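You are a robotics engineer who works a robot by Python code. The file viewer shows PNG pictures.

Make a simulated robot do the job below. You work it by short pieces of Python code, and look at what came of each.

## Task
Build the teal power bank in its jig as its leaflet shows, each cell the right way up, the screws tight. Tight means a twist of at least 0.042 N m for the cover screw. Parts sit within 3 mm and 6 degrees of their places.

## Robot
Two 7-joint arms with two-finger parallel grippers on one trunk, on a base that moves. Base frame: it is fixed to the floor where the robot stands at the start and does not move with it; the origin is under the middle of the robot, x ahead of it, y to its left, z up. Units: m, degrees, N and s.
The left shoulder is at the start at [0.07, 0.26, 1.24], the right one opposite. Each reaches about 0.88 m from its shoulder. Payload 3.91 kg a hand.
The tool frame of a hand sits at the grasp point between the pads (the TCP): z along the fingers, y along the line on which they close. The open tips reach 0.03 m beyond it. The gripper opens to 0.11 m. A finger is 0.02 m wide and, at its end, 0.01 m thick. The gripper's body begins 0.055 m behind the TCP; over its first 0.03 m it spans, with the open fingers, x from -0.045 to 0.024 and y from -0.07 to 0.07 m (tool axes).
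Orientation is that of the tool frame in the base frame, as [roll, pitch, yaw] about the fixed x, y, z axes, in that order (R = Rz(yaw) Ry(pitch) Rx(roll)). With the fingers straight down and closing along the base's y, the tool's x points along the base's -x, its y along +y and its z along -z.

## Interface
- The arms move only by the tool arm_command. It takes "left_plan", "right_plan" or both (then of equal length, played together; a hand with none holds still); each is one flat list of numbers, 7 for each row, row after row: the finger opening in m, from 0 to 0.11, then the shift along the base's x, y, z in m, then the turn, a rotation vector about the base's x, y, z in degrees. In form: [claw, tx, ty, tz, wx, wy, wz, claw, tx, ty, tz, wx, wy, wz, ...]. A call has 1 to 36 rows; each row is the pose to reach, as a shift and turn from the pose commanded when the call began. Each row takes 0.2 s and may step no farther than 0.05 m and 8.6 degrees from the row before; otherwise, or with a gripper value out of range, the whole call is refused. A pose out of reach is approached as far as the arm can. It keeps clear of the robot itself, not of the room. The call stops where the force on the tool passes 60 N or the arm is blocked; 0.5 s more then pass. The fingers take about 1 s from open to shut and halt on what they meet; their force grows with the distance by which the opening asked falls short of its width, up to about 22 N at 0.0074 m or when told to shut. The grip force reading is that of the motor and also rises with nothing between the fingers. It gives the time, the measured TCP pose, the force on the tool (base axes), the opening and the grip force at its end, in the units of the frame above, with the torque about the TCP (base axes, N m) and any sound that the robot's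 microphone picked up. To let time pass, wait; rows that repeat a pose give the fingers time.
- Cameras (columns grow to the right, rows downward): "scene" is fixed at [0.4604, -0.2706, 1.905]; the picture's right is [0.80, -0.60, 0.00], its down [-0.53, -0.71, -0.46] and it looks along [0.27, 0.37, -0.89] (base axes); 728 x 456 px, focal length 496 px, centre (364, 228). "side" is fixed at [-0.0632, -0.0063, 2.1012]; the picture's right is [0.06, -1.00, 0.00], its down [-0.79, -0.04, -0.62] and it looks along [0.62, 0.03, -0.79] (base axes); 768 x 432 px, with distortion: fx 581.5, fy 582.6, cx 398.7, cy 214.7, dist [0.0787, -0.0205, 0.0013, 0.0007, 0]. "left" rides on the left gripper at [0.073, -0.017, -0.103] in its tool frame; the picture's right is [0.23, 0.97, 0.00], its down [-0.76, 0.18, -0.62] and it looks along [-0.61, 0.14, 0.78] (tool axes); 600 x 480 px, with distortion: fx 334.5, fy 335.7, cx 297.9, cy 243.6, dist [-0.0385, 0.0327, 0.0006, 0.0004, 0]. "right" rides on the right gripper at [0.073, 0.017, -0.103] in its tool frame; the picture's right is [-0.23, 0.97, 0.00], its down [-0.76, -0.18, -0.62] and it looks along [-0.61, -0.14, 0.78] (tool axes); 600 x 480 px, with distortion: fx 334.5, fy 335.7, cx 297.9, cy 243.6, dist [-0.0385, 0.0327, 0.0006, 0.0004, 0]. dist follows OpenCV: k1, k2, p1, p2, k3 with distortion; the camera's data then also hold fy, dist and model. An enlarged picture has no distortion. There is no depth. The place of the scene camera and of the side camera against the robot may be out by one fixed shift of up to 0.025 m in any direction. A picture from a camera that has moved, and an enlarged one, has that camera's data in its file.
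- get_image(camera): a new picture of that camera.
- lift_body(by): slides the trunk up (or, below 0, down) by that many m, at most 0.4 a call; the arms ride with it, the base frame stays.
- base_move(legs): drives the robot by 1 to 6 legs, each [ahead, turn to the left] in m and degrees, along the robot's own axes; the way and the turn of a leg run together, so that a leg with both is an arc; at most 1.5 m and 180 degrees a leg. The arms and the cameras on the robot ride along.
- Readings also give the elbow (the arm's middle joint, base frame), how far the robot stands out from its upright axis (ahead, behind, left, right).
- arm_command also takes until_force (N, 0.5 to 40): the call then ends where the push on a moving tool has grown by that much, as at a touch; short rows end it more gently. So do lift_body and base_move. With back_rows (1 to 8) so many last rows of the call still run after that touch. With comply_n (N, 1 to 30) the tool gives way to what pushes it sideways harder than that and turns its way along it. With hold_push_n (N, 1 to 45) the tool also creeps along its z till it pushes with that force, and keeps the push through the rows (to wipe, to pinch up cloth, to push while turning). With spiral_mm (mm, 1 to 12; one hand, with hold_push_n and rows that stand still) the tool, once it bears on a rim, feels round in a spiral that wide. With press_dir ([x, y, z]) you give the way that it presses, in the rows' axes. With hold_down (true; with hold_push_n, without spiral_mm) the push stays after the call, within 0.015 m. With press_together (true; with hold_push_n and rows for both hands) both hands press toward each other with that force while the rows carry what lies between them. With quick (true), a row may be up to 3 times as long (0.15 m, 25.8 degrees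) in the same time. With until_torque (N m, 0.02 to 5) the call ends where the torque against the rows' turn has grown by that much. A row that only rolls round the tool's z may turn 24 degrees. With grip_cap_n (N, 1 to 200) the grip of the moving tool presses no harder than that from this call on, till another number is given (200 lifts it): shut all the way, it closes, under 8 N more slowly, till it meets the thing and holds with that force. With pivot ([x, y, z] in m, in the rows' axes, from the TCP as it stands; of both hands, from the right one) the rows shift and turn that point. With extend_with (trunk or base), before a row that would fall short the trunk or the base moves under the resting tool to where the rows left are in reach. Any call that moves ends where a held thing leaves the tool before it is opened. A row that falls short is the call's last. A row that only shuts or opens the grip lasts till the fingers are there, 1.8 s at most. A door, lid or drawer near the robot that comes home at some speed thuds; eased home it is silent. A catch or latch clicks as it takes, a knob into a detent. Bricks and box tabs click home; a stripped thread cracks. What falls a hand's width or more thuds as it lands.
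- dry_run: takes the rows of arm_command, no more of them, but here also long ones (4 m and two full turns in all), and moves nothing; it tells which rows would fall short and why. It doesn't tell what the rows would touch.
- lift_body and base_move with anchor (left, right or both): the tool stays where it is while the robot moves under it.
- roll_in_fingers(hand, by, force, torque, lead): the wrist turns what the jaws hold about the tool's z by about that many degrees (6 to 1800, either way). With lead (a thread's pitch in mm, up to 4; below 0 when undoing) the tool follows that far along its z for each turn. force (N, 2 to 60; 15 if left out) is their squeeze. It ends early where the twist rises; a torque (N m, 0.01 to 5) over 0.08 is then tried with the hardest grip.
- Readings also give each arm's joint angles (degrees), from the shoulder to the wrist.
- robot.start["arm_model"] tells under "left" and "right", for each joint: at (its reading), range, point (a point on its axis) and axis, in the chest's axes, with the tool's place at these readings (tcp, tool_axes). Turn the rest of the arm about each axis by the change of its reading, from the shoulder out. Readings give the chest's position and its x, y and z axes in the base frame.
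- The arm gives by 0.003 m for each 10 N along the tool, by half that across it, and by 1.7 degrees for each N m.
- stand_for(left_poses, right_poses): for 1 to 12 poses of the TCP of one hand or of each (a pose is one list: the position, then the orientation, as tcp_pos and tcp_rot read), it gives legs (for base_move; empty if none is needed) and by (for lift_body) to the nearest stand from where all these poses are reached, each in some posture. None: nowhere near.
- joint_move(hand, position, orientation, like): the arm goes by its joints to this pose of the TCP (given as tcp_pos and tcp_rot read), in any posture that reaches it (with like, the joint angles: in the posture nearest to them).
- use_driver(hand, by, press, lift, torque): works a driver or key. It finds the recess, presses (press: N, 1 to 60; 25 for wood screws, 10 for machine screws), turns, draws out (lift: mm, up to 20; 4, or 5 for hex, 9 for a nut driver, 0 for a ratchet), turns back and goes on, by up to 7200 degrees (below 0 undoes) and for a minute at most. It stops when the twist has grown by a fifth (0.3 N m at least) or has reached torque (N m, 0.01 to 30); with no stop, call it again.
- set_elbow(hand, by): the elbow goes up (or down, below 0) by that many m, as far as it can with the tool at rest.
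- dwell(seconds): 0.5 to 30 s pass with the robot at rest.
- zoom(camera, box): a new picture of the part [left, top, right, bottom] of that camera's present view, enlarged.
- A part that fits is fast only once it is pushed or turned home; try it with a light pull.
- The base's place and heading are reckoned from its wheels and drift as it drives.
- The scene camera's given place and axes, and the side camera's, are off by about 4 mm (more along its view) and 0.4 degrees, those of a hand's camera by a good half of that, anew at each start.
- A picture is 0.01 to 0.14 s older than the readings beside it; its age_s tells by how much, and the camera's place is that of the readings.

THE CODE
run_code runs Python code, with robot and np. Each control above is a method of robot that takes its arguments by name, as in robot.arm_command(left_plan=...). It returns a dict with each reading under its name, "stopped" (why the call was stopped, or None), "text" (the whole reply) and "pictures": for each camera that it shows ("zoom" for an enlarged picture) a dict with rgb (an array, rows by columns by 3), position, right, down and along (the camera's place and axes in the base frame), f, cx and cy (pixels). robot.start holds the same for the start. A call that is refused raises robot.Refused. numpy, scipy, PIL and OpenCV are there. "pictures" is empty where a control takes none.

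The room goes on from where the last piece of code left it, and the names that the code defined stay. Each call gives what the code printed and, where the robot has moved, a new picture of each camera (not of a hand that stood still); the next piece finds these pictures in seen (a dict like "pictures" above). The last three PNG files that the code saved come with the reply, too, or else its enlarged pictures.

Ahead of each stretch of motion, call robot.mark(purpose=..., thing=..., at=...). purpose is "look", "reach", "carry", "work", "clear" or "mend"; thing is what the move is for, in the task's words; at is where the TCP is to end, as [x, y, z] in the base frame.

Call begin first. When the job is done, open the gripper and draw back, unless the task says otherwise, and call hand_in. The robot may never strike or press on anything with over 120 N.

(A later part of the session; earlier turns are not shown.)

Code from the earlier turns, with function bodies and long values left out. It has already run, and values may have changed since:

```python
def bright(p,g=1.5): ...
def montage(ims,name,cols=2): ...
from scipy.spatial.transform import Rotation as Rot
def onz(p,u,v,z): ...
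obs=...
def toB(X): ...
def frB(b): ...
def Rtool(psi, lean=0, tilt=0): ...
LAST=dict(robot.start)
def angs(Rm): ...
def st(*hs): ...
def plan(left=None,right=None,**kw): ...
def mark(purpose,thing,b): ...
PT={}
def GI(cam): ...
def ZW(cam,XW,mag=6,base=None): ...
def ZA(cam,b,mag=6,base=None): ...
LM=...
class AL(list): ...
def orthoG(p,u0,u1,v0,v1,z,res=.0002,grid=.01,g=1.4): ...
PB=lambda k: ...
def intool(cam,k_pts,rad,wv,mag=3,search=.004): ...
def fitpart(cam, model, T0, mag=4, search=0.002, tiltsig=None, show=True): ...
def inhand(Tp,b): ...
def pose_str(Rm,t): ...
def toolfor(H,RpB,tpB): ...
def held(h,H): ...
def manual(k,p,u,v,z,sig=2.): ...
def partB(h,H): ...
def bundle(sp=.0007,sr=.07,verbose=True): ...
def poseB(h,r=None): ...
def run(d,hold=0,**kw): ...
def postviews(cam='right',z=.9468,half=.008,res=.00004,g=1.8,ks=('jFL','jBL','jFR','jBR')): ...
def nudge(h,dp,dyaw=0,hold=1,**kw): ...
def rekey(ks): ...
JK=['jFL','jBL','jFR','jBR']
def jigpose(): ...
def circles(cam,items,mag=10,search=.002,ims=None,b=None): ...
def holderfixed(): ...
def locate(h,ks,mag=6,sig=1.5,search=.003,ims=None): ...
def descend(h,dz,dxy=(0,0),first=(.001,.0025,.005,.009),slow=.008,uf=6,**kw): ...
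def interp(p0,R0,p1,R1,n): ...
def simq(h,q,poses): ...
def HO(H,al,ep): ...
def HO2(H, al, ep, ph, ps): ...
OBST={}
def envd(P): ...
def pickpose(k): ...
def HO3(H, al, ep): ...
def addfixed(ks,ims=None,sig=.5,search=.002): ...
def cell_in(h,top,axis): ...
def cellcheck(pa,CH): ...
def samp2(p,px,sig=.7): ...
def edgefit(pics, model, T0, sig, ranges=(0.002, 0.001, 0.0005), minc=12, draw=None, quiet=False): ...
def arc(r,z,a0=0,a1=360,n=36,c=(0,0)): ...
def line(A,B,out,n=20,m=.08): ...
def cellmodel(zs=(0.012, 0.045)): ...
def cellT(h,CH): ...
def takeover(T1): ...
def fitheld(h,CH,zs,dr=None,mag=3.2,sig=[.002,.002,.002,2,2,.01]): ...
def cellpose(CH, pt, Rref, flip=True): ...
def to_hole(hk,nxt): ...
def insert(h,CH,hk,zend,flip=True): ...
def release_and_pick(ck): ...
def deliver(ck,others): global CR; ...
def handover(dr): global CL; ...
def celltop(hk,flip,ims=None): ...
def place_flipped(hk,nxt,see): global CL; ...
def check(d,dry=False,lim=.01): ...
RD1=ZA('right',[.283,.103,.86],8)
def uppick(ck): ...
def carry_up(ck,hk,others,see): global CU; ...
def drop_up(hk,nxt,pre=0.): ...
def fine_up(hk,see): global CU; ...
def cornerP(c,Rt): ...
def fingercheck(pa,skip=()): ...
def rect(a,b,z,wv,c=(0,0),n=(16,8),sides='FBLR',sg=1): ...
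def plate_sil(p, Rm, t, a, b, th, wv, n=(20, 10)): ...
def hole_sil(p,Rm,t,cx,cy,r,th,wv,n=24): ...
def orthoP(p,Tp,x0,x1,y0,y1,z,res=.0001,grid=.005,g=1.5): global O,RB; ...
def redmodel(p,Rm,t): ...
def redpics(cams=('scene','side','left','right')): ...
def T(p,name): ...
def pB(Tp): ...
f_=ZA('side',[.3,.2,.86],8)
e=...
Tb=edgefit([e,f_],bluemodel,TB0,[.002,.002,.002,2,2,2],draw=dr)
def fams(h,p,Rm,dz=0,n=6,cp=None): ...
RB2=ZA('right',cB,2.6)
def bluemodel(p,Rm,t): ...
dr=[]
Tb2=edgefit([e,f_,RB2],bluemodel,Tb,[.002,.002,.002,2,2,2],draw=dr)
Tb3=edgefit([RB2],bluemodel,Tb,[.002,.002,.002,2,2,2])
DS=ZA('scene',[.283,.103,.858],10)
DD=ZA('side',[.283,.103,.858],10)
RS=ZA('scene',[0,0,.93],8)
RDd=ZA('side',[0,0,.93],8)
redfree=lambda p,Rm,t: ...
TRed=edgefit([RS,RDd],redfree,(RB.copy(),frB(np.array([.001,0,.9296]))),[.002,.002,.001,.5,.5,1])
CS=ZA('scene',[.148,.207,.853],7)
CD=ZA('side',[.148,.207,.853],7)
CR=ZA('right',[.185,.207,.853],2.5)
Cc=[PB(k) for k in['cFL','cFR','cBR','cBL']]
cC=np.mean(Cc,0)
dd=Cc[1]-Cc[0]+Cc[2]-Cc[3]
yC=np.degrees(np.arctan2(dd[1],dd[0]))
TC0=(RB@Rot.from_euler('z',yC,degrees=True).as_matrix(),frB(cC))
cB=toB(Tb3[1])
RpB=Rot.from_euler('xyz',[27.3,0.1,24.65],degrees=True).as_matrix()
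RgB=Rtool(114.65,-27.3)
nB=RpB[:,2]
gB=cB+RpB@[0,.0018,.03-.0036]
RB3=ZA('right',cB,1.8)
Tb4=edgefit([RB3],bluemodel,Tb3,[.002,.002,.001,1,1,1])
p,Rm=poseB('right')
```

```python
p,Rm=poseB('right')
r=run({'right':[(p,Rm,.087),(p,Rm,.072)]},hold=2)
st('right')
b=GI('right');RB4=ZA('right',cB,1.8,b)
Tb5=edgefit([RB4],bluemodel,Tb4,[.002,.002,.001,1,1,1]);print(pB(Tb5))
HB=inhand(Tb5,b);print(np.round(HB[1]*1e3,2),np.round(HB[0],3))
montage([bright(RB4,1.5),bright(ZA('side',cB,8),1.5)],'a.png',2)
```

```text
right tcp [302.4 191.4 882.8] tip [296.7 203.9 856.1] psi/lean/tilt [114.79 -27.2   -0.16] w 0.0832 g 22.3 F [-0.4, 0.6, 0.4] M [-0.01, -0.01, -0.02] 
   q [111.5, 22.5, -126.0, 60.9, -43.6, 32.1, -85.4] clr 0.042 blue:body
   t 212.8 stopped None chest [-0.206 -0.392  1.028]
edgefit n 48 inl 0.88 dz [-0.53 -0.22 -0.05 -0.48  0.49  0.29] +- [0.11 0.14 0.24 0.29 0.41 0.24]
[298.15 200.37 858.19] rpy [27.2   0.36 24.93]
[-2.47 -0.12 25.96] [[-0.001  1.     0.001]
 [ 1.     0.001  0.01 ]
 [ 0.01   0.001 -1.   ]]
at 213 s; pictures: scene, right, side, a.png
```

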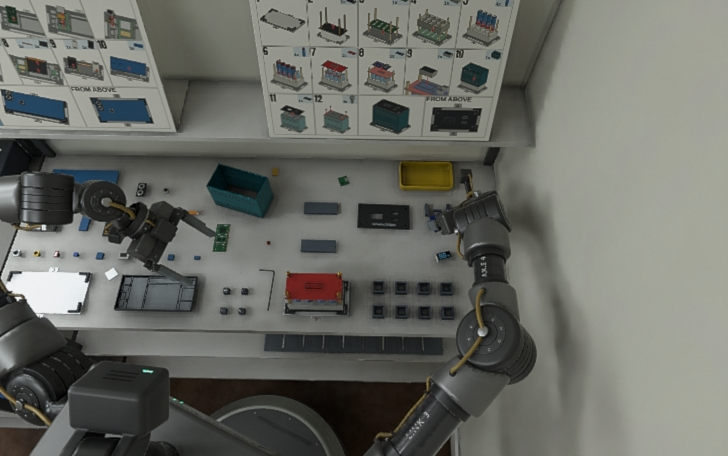

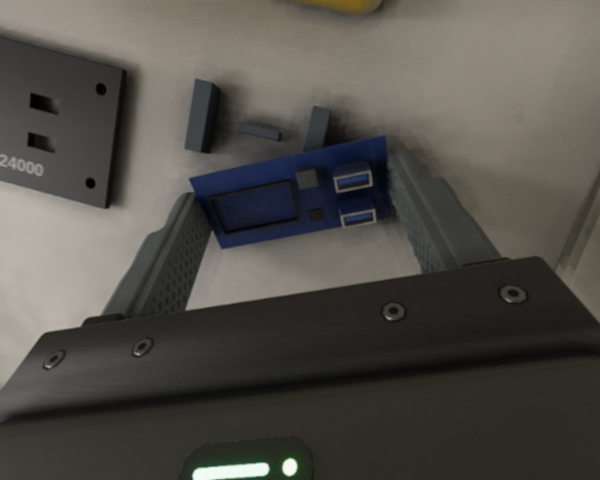

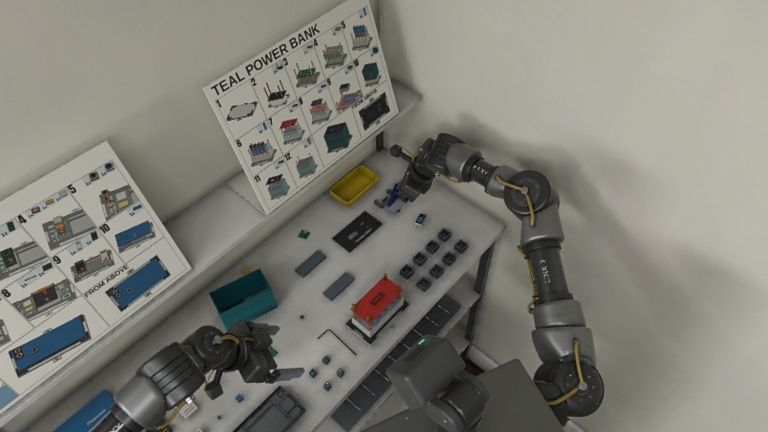

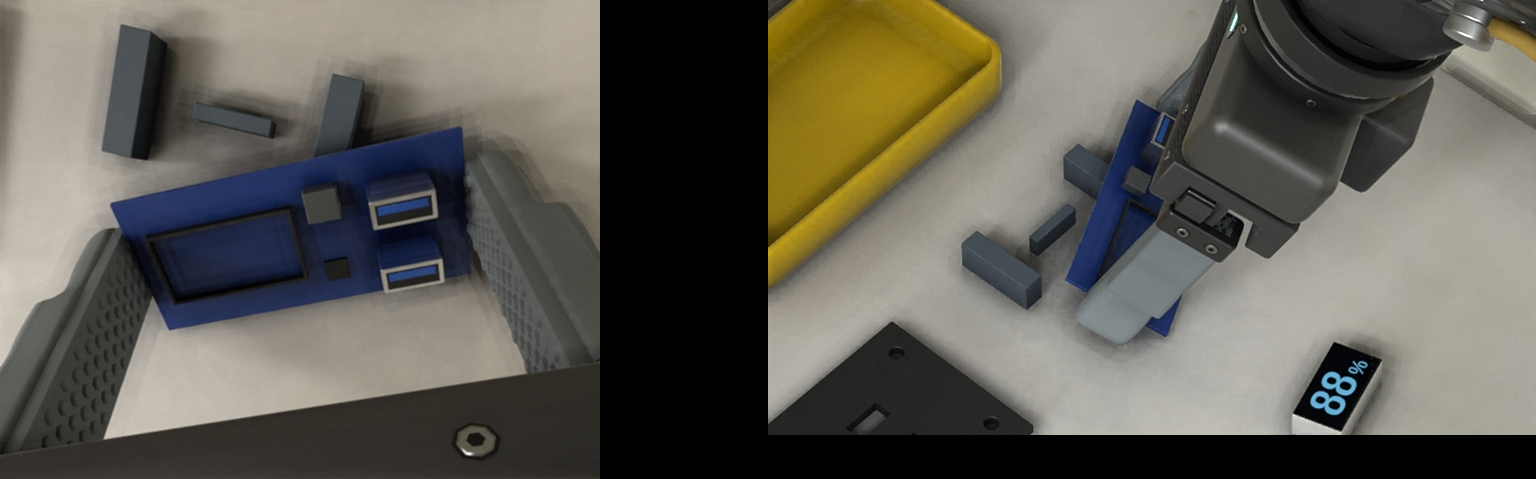

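```python
OBST.pop('blue',None);OBST['disp']=(np.array([.265,.092,.85]),np.array([.303,.119,.861]));OBST['red']=(np.array([-.058,-.03,.85]),np.array([.058,.029,.9296]))
Rz=lambda a:Rot.from_euler('z',a,degrees=True).as_matrix()
HB=(Rot.from_rotvec(.5*Rot.from_matrix(HB[0]@np.array([[0,1,0],[1,0,0],[0,0,-1.]]).T).as_rotvec()).as_matrix()@np.array([[0,1,0],[1,0,0],[0,0,-1.]]),np.array([-.0024,0,.0261]))
SK=np.array([0.0,-.00055]);yR=.2
pt,Rt=toolfor(HB,Rz(yR),[*SK,.947]);print(pt,angs(Rt))
p,Rm=poseB('right')
d=plan(right=[(p+nB*.03,Rm,.072,.02),(np.array([.22,.12,.975]),Rtool(106,-17),.072),(pt+[.05,.02,.035],Rtool(92,-2),.072),(pt+[0,0,.022],Rt,.072,.03),(pt,Rt,.072,.015)])
check(d,dry=False);fingercheck(d['right'])
mark('carry','blue board',pt-[0,0,.011])
r=run(d,hold=1);st('right')
b=GI('right');Rw,tw=held('right',HB);RB5=ZW('right',tw,1.8,b)
Tb6=edgefit([RB5],bluemodel,(Rw,tw),[.002,.002,.001,1,1,1]);print(pB(Tb6));H2=inhand(Tb6,b);print(np.round(H2[1]*1e3,2),np.round(H2[0],3))
pl=ZA('left',[0,0,.94],6);ps=ZA('scene',[0,0,.94],8);pd=ZA('side',[0,0,.94],8)
montage([bright(x,1.6) for x in(RB5,pl,ps,pd)],'a.png',2)
```

```text
[-0.0001  0.0018  0.9731] [90.2295 -0.0318 -0.3001]
sim right 15 rows, worst (0.027, 'shelf:cam', 3) end q [ 129.    6. -102.  103.  -73.   36.  -15.] unreached []
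arms (0.192, 'body', 'body', 12)
finger clearance (0.005, 'jBL', 14)
right tcp [  0.9   0.9 973.8] tip [  1.2   1.  943.8] psi/lean/tilt [90.08 -0.1  -0.5 ] w 0.0832 g 21.6 F [-1.3, 0.2, -0.5] M [0.02, 0.03, 0.0] 
   q [131.0, 5.4, -104.3, 104.0, -69.8, 36.9, -13.8] clr 0.079 jFL:body
   t 216.2 stopped None chest [-0.207 -0.39   1.028]
edgefit n 24 inl 0.83 dz [-0.   -0.25  0.18  0.47  0.4  -0.07] +- [0.13 0.18 0.23 0.57 0.63 0.3 ]
[  1.14  -1.66 947.83] rpy [ 0.54  0.2  -0.01]
[-2.6  -0.06 25.97] [[-0.002  1.    -0.007]
 [ 1.     0.002  0.011]
 [ 0.011 -0.007 -1.   ]]
at 216 s; pictures: scene, right, side, a.png
```

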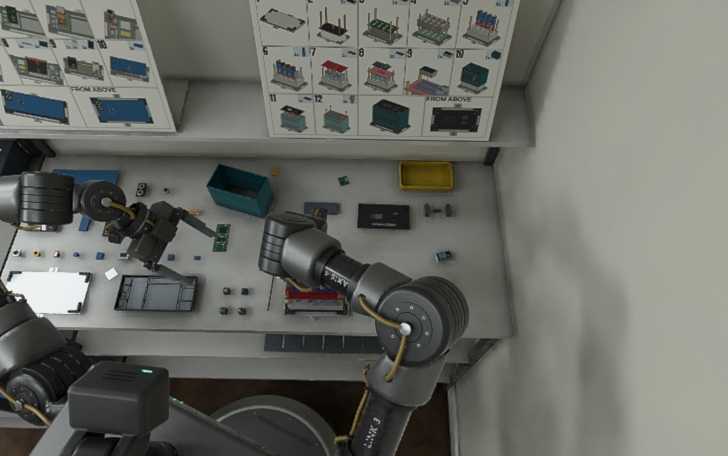

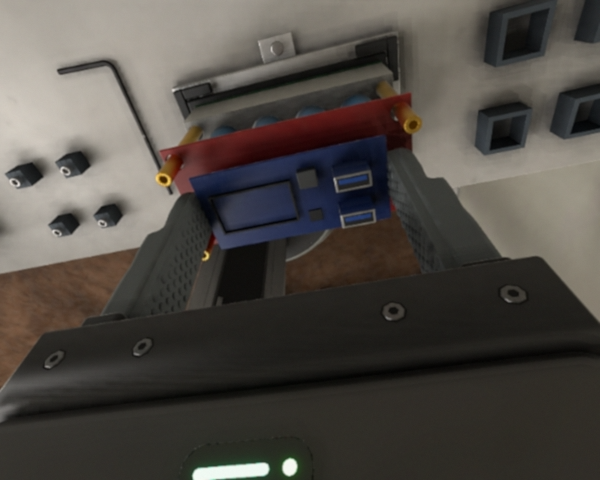

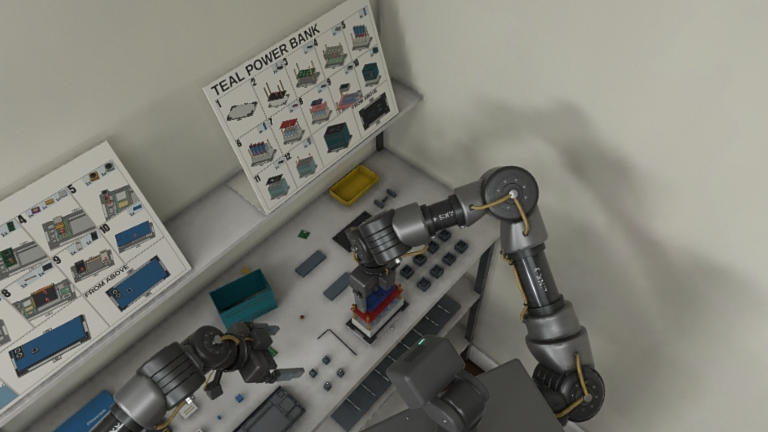

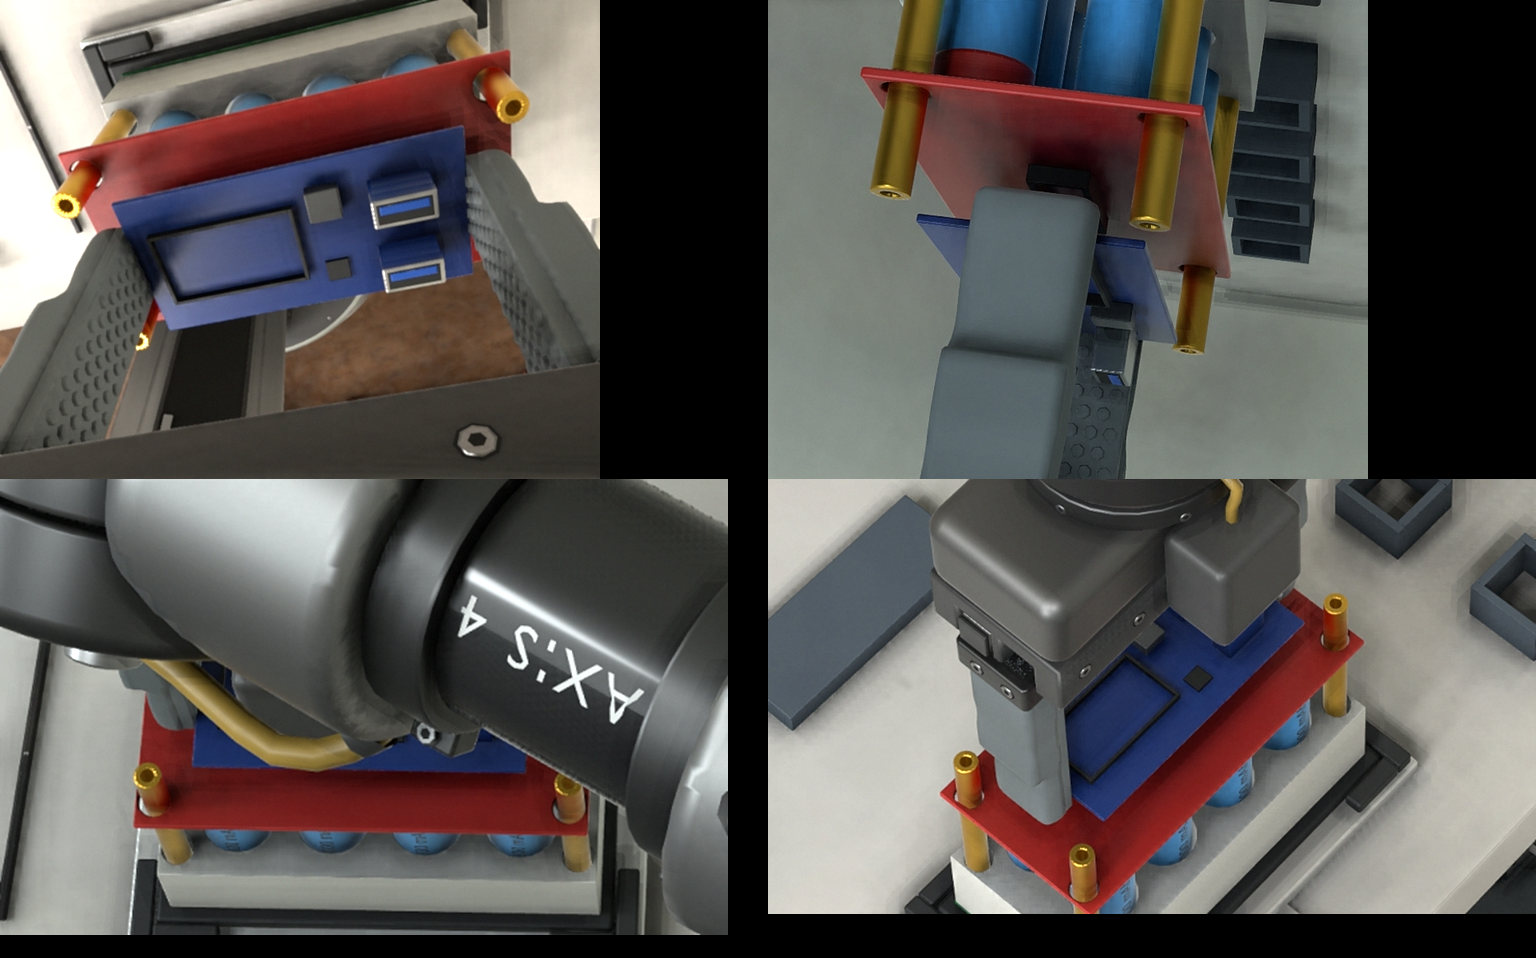

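```python
old={k:PB(k).copy() for k in JK}
ims=[]
for cam,ks in(('scene',['jFL','jFR']),('side',['jFL','jBL','jFR']),('right',['jBL','jBR'])):
    for k,o in zip(ks,circles(cam,[(PT[k],*LM[k]) for k in ks],10 if cam!='right' else 6,.002,ims)):
        if o: print(cam,k,np.round((toB(onz(o[0],*o[1]['uv'],.9479))-old[k])*1e3,2),round(o[1]['rms']*1e3,3))
BLw=[1,0,-.6]
def bluered(p,Rm,t): return plate_sil(p,Rm,t,.0421,.02,.0016,BLw)
for nm,pp in(('fixed',[ps,pd]),('right',[RB5]),('left',[pl])):
    dr=[];Tq=edgefit(pp,bluered,held('right',HB),[.002,.002,.001 if nm=='fixed' else .0003,.3,.3,.5],draw=dr);print(nm,'blue',pB(Tq))
    Tq=edgefit(pp,redfree,TRed,[.002,.002,.0002,.2,.2,.5]);print(nm,'red ',pB(Tq))
montage([orthoG(p,-.06,.06,-.032,.032,.9475,.000125,.005,1.6) for p in(RB5,pd,ps)],'a.png',2)
```

```text
scene jFL [-0.58  0.04 -0.08] 0.022
side jFL [-0.54  0.14 -0.08] 0.026
side jBL [-0.69  0.18 -0.09] 0.031
side jFR [-0.6   0.29  0.14] 0.033
right jBL [-0.05 -0.79 -0.09] 0.032
right jBR [ 0.03 -0.8   0.2 ] 0.006
edgefit n 9 inl 0.78 dz [-0.27  0.54  0.52 -0.01 -0.02  0.01] +- [0.11 0.29 0.35 0.3  0.29 0.34]
fixed blue [  0.87  -0.87 948.17] rpy [ 0.06 -0.22  0.07]
edgefit n 61 inl 0.95 dz [ 0.    0.04 -0.08  0.03 -0.02 -0.01] +- [0.07 0.07 0.15 0.19 0.15 0.09]
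fixed red  [  0.03  -0.54 929.71] rpy [-0.51  0.2   0.28]
edgefit n 45 inl 0.84 dz [ 0.01 -0.27  0.02  0.12  0.08  0.12] +- [0.09 0.13 0.24 0.23 0.27 0.16]
right blue [  1.16  -1.68 947.67] rpy [ 0.18 -0.12  0.17]
edgefit n 27 inl 0.85 dz [ 0.67 -1.2  -0.06 -0.   -0.03 -0.27] +- [0.12 0.07 0.16 0.2  0.2  0.11]
right red  [  0.71  -1.76 929.73] rpy [-0.54  0.19  0.01]
edgefit n 14 inl 0.79 dz [ 0.01 -0.76  0.06 -0.05  0.14  0.32] +- [2.   0.31 0.29 0.29 0.27 0.34]
left blue [  1.15  -2.17 947.71] rpy [ 0.02 -0.06  0.37]
edgefit n 34 inl 0.79 dz [ 1.21 -0.79 -0.11  0.2   0.04 -0.06] +- [0.7  0.08 0.14 0.13 0.16 0.1 ]
left red  [  1.25  -1.36 929.68] rpy [-0.33  0.26  0.23]
at 216 s; pictures: a.png
```

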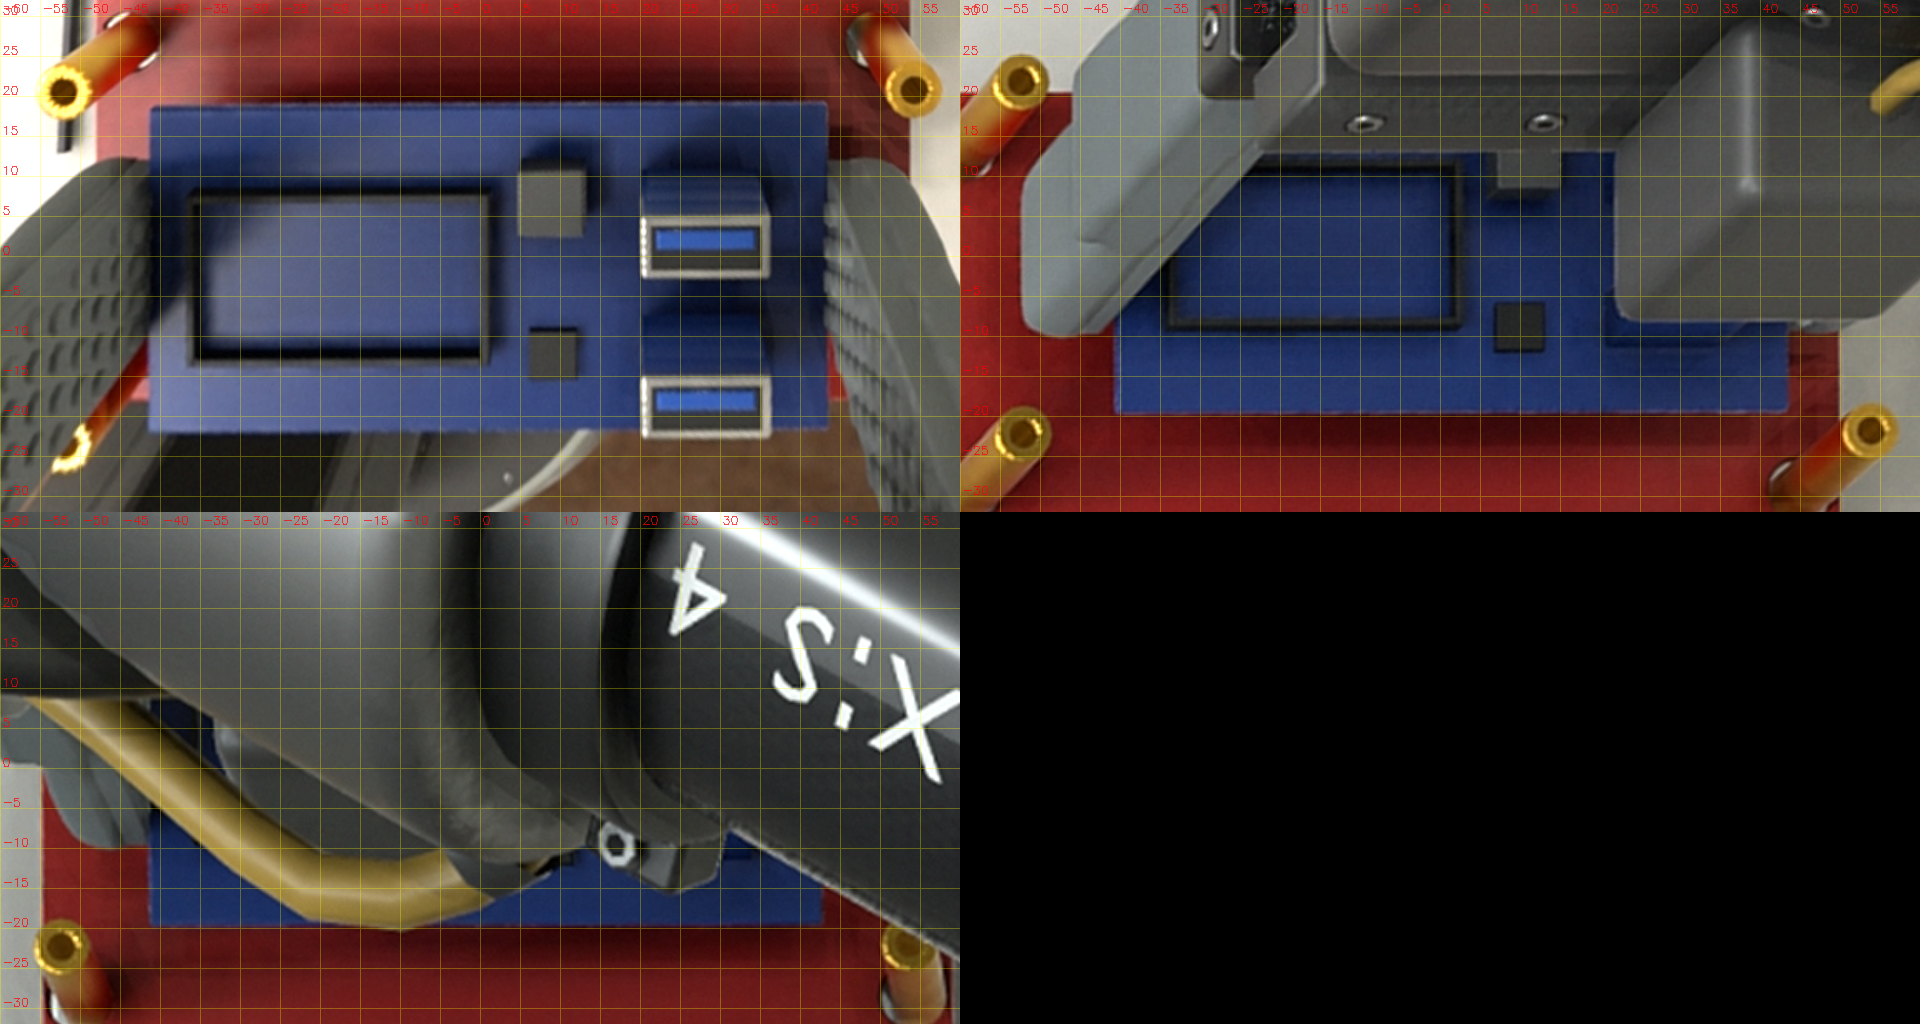

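```python
sh=np.array([-.0006,.00017,0])
rekey(JK)
for k in JK: PT[k]=frB(old[k]+sh)
for cam,ks in(('scene',['jFL']),('side',['jFL','jBL','jFR'])):
    for k,o in zip(ks,circles(cam,[(PT[k],*LM[k]) for k in ks],10,.002)):
        if o: o[0]['sig']=.5;obs[k].append((o[0],*o[1]['uv']))
def shiftpic(p,dB):
    q=dict(p);q['position']=p['position']+RB@np.array(dB);return q
def camoff(cam,ks,z=.9479,mag=6):
    o_=[(toB(onz(o[0],*o[1]['uv'],z))-PB(k)) for k,o in zip(ks,circles(cam,[(PT[k],*LM[k]) for k in ks],mag,.002)) if o]
    print('camoff',cam,np.round(np.array(o_)*1e3,2).tolist());m=-np.mean(o_,0);m[2]=0;return m
co=camoff('right',['jBL','jBR'])
def bluered(p,Rm,t): return plate_sil(p,Rm,t,.042,.02,.0016,BLw)
dr=[];T0=(RB@Rz(.1),frB(np.array([.0006,0,.9488])))
Tq=edgefit([ps,pd,shiftpic(RB5,co)],bluered,T0,[.002,.002,.002,.5,.5,.5],draw=dr);print(pB(Tq))
Tq1=edgefit([ps,pd],bluered,T0,[.002,.002,.002,.3,.3,.5]);print(pB(Tq1))
montage(dr,'a.png',3)
```

```text
camoff right [[0.56, -0.96, -0.09], [0.63, -0.98, 0.2]]
edgefit n 91 inl 0.62 dz [-0.19  0.31  0.92  0.83  0.24  0.2 ] +- [0.08 0.05 0.09 0.35 0.22 0.1 ]
[  0.41   0.31 949.72] rpy [0.83 0.24 0.3 ]
edgefit n 46 inl 0.85 dz [ 0.37  0.2   1.08 -0.01  0.02  0.07] +- [0.12 0.16 0.42 0.3  0.28 0.15]
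[  0.97   0.2  949.88] rpy [-0.01  0.02  0.17]
at 216 s; pictures: none, as the robot has not moved
```

```python
r=descend('right',.007,(-.6,-.8),first=(.003,.0055),uf=4,hold=1);st('right')
def bluefit(z):
    global ps,pd,RB5,co
    ps=ZA('scene',[0,0,.94],8);pd=ZA('side',[0,0,.94],8);RB5=ZW('right',held('right',HB)[1],1.8)
    co=camoff('right',['jBL','jBR']);T0=(RB@Rz(.1),frB(np.array([0,-.0005,z])));dr=[]
    Tq=edgefit([ps,pd,shiftpic(RB5,co)],bluered,T0,[.002,.002,.002,.5,.5,.5],draw=dr);print('all',pB(Tq))
    Tq1=edgefit([ps,pd],bluered,T0,[.002,.002,.002,.3,.3,.5]);print('fixed',pB(Tq1))
    print('red',pB(edgefit([ps,pd],redfree,TRed,[.002,.002,.0002,.2,.2,.5],quiet=True)))
    return Tq,dr
Tq,dr=bluefit(.9427)
montage([orthoG(p,-.06,.06,-.032,.032,toB(Tq[1])[2],.000125,.005,1.6) for p in(shiftpic(RB5,co),pd,ps)]+[bright(ZA('left',[0,0,.94],8),1.8)],'a.png',2)
```

```text
right tcp [  0.1   0.3 966.8] tip [  0.3   0.4 936.8] psi/lean/tilt [90.18 -0.1  -0.3 ] w 0.0832 g 22.5 F [0.3, -0.5, -0.5] M [-0.02, 0.0, 0.02] 
   q [130.2, 5.5, -104.2, 104.8, -69.5, 35.8, -13.0] clr 0.072 jFL:body
   t 217.5 stopped None chest [-0.207 -0.39   1.028]
camoff right [[-0.76, -1.19, -0.09], [-0.05, -0.95, 0.2]]
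edgefit n 104 inl 0.74 dz [ 0.31  0.19 -0.58  1.14 -0.06  0.18] +- [0.07 0.04 0.08 0.25 0.17 0.08]
all [  0.31  -0.31 942.12] rpy [ 1.14 -0.06  0.28]
edgefit n 51 inl 0.80 dz [ 0.46  0.08 -0.47 -0.02 -0.03  0.15] +- [0.11 0.17 0.44 0.3  0.28 0.15]
fixed [  0.46  -0.42 942.23] rpy [-0.02 -0.03  0.25]
red [  0.04  -0.55 929.72] rpy [-0.52  0.18  0.28]
at 218 s; pictures: scene, right, side, a.png
```

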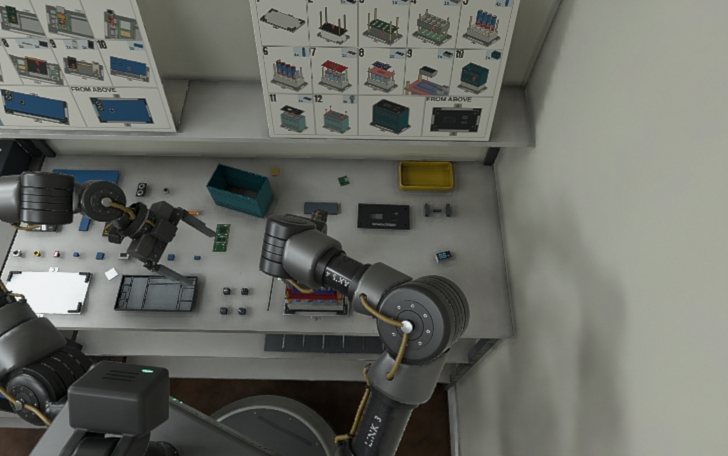

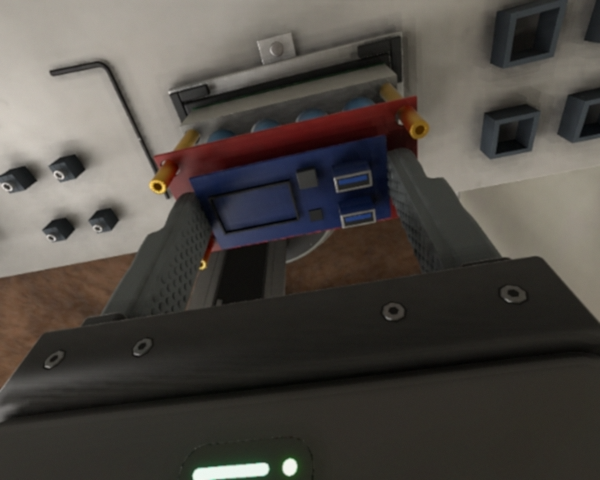

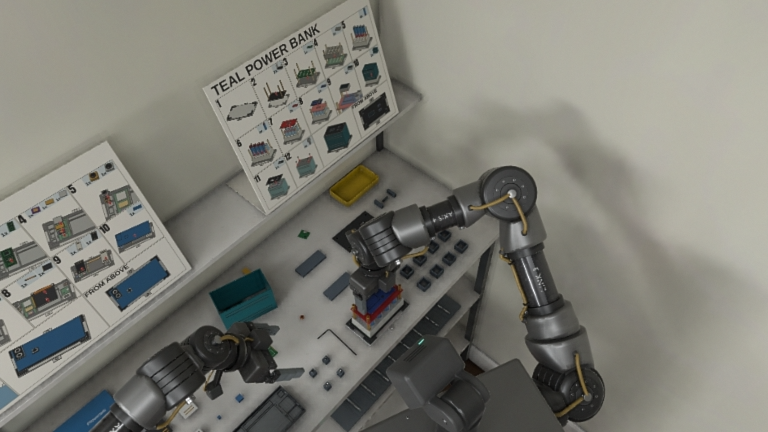

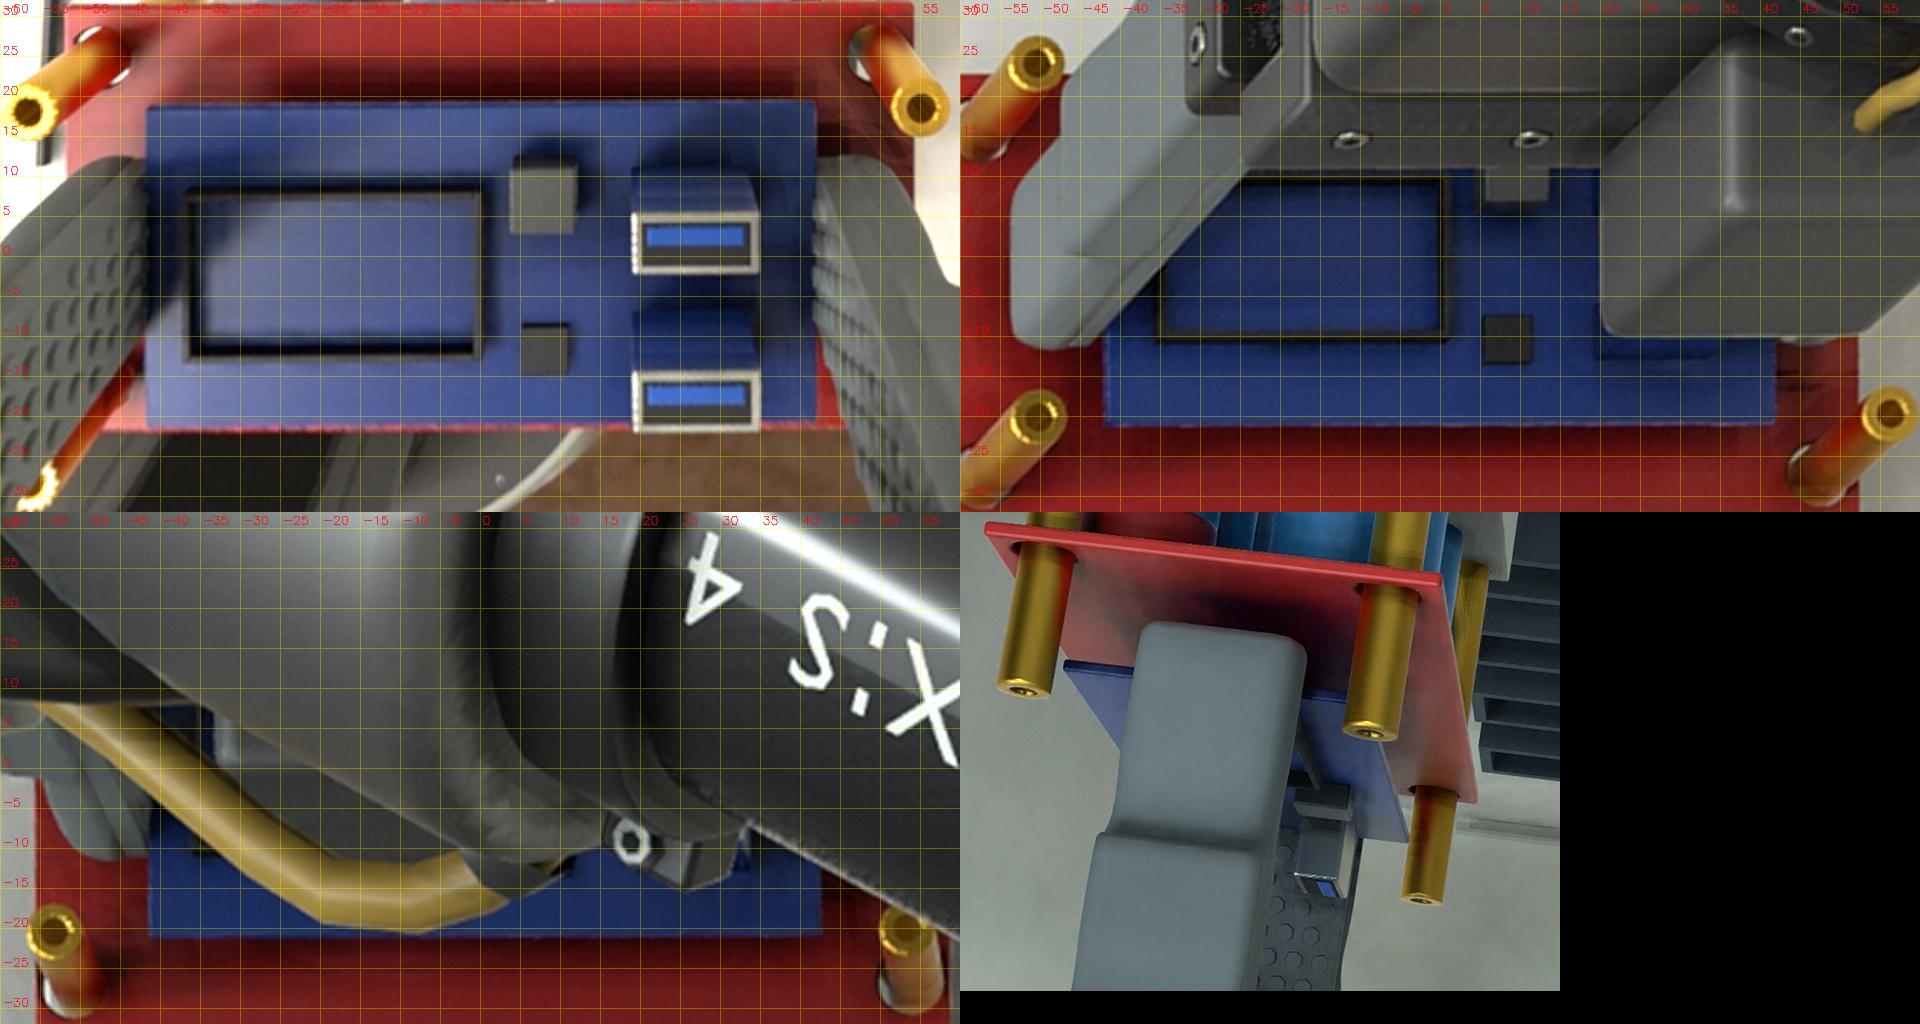

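```python
r=descend('right',.009,(-.3,-.2),first=(.001,.002,.0035,.005,.0065,.008),uf=6);st('right')
Tq,dr=bluefit(.937)
montage([orthoG(p,-.06,.06,-.032,.032,toB(Tq[1])[2],.000125,.005,1.6) for p in(shiftpic(RB5,co),pd,ps)]+[bright(ZA('left',[-.03,0,.935],8),1.8)],'a.png',2)
```

```text
STOPPED: stopped in row 7 (right hand): the force on the tool changed by as much as was asked; the commanded pose now l
right tcp [ -0.6   0.5 959.8] tip [ -0.4   0.5 929.8] psi/lean/tilt [90.18 -0.1  -0.3 ] w 0.0832 g 22.0 F [-0.2, -0.7, 0.8] M [0.01, 0.05, 0.02] 
   q [129.5, 5.4, -104.3, 105.3, -69.3, 35.0, -12.5] clr 0.065 jFL:body
   t 219.4 stopped stopped in row 7 (right hand): the force on the tool changed by as much as was asked; the commanded pose now lies on the row's line, as far along as the tool got chest [-0.207 -0.39   1.028]
camoff right [[-0.88, 0.18, -0.09], [-1.05, 0.52, 0.2]]
edgefit n 97 inl 0.71 dz [ 0.1  -0.26 -0.89  1.3   0.05  0.1 ] +- [0.09 0.04 0.09 0.29 0.16 0.09]
all [  0.1   -0.76 936.11] rpy [1.3  0.05 0.2 ]
edgefit n 49 inl 0.90 dz [-0.11 -0.6  -0.26 -0.   -0.    0.09] +- [0.14 0.18 0.48 0.3  0.29 0.15]
fixed [ -0.11  -1.1  936.74] rpy [-0.   -0.    0.19]
red [ -0.09  -0.74 929.76] rpy [-0.5   0.21  0.31]
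at 219 s; pictures: scene, right, side, a.png
```

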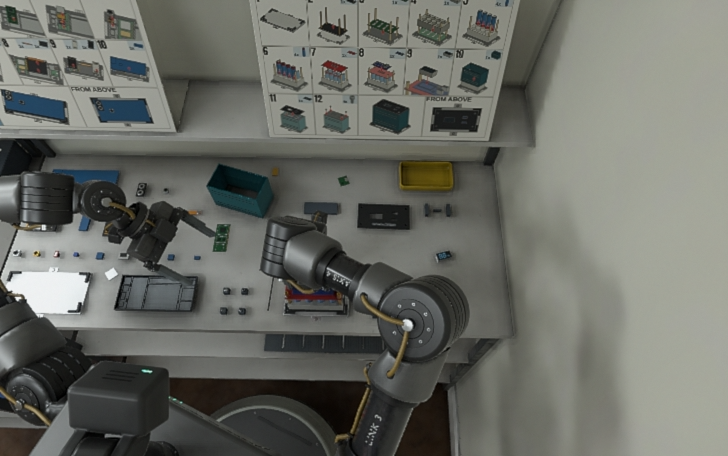

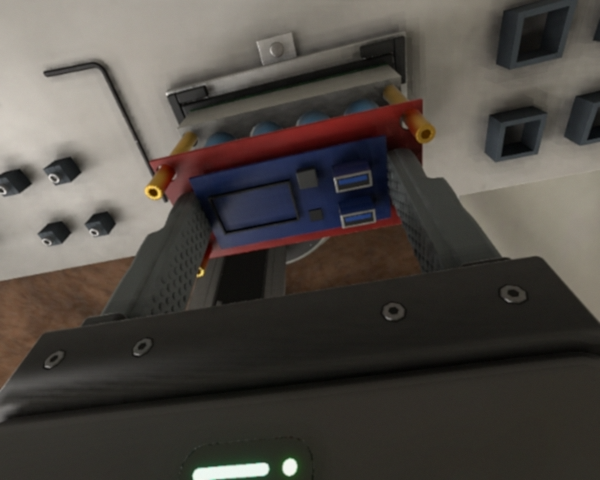

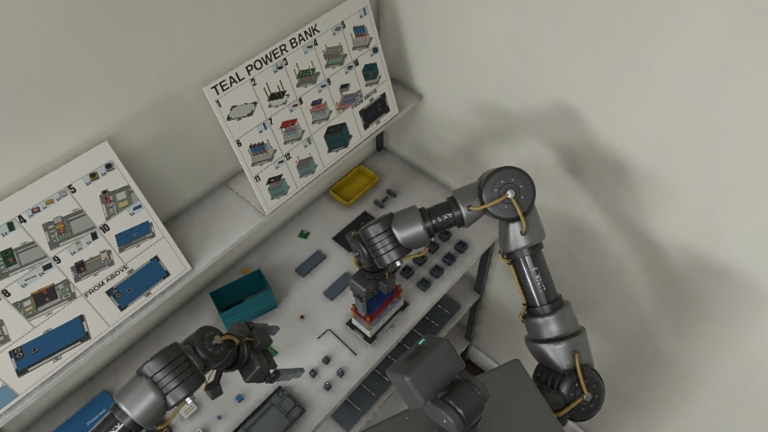

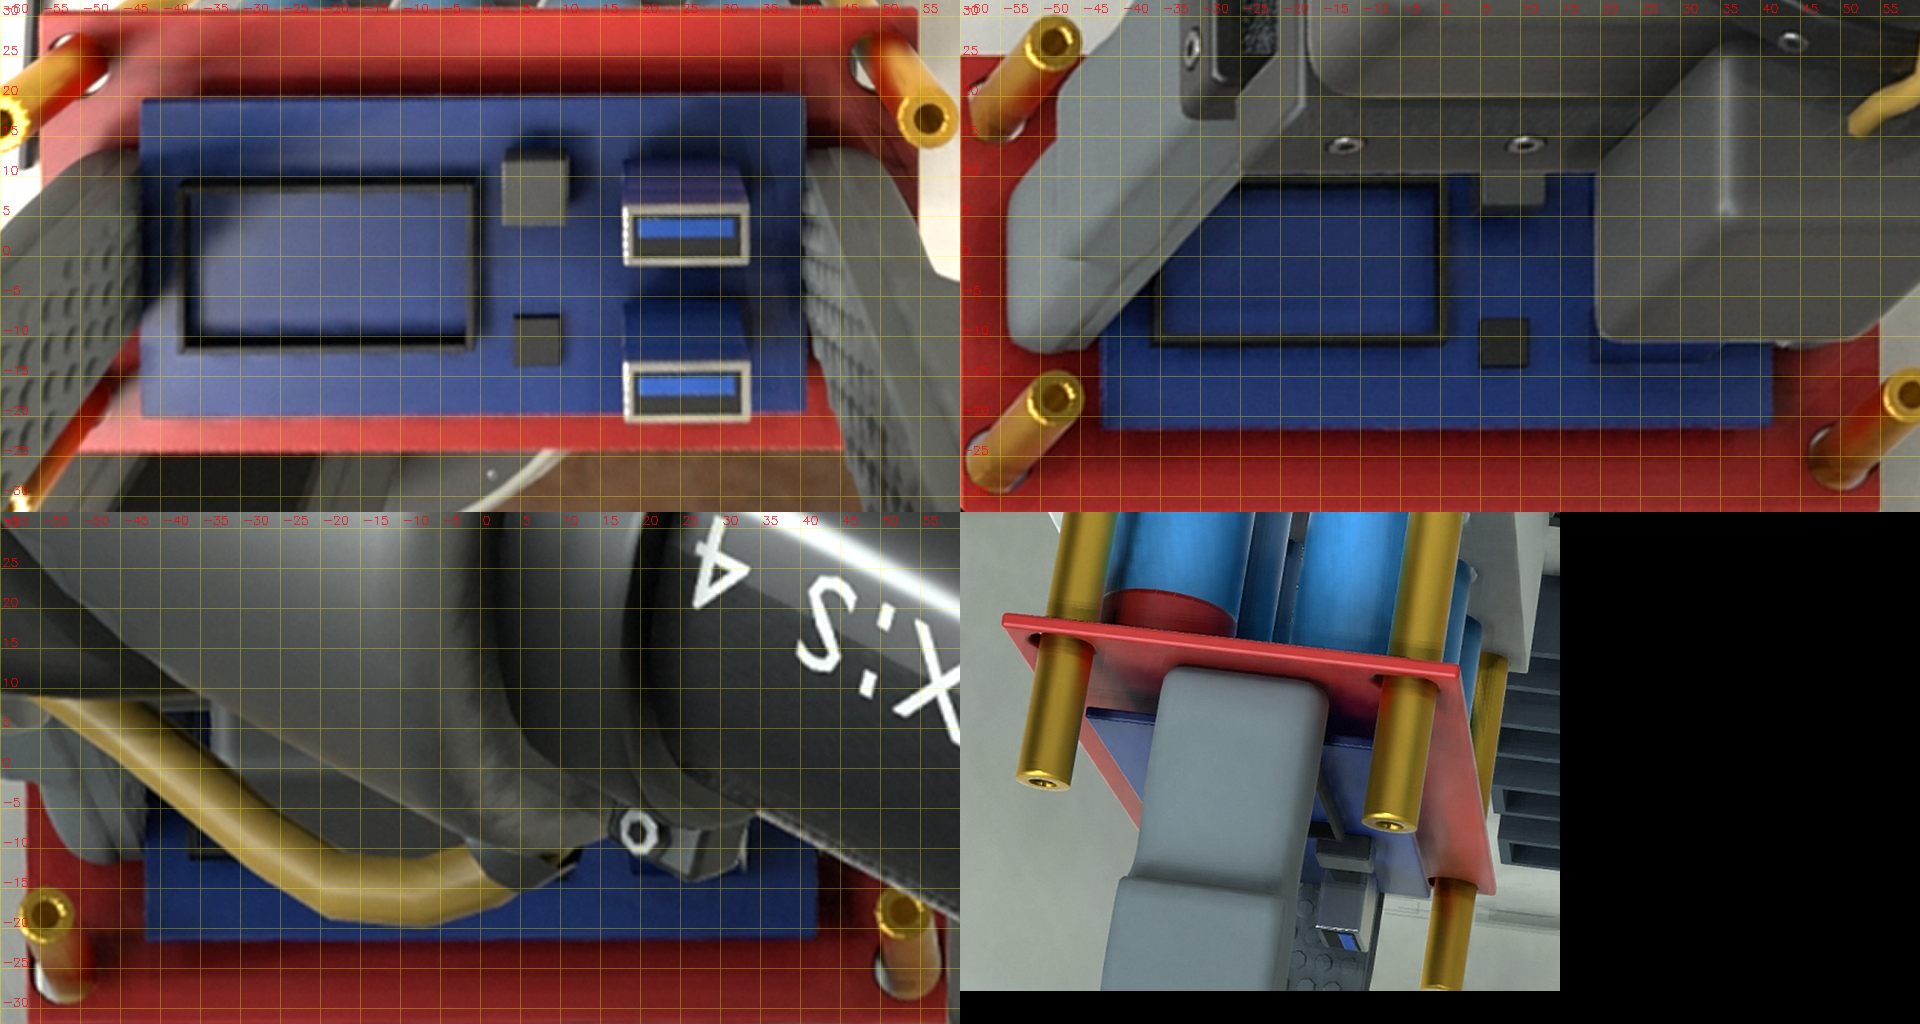

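```python
print(LAST['text'][-900:])
a=ZA('scene',[.275,.225,.855],14);b_=ZA('side',[.275,.225,.855],14)
montage([orthoG(p,.24,.315,.2,.25,z,.00012,.005,1.8) for z in(.8495,.855,.861) for p in(a,b_,RB3)],'a.png',3)
```

```text
left_grip_force: 0.0
left_joint angles: [132.4, 63.1, -103.6, 136.5, -47.2, 29.7, 103.2]
left_elbow: [0.1189, 0.5238, 1.1576]
right_tcp_pos: [0.6052, 0.0874, 0.9598]
right_tcp_rot: [179.7, -0.1, 52.2]
right_ft_force: [-0.2, -0.7, 0.8]
right_moment: [0.01, 0.05, 0.02]
right_width: 0.0832
right_grip_force: 22.0
right_joint angles: [129.5, 5.4, -104.3, 105.3, -69.3, 35.0, -12.5]
right_elbow: [0.6509, -0.1542, 1.2645]
right joints allow a turn about the tool's z of: [180.0, -170.0]
trunk travel left (down, up): [-0.539, 0.401]
robot x, y, heading: [0.1996, -0.0956, 28.2]
stands out: [0.539, 0.284, 0.653, 0.333]
chest position: [0.2024, -0.0942, 1.0285]
chest axes: [[0.8795, 0.476, 0.0], [-0.476, 0.8795, -0.0001], [0.0, 0.0001, 1.0]]
stopped in row 7 (right hand): the force on the tool changed by as much as was asked; the commanded pose now lies on the row's line, as far along as the tool got
at 219 s; pictures: a.png
```

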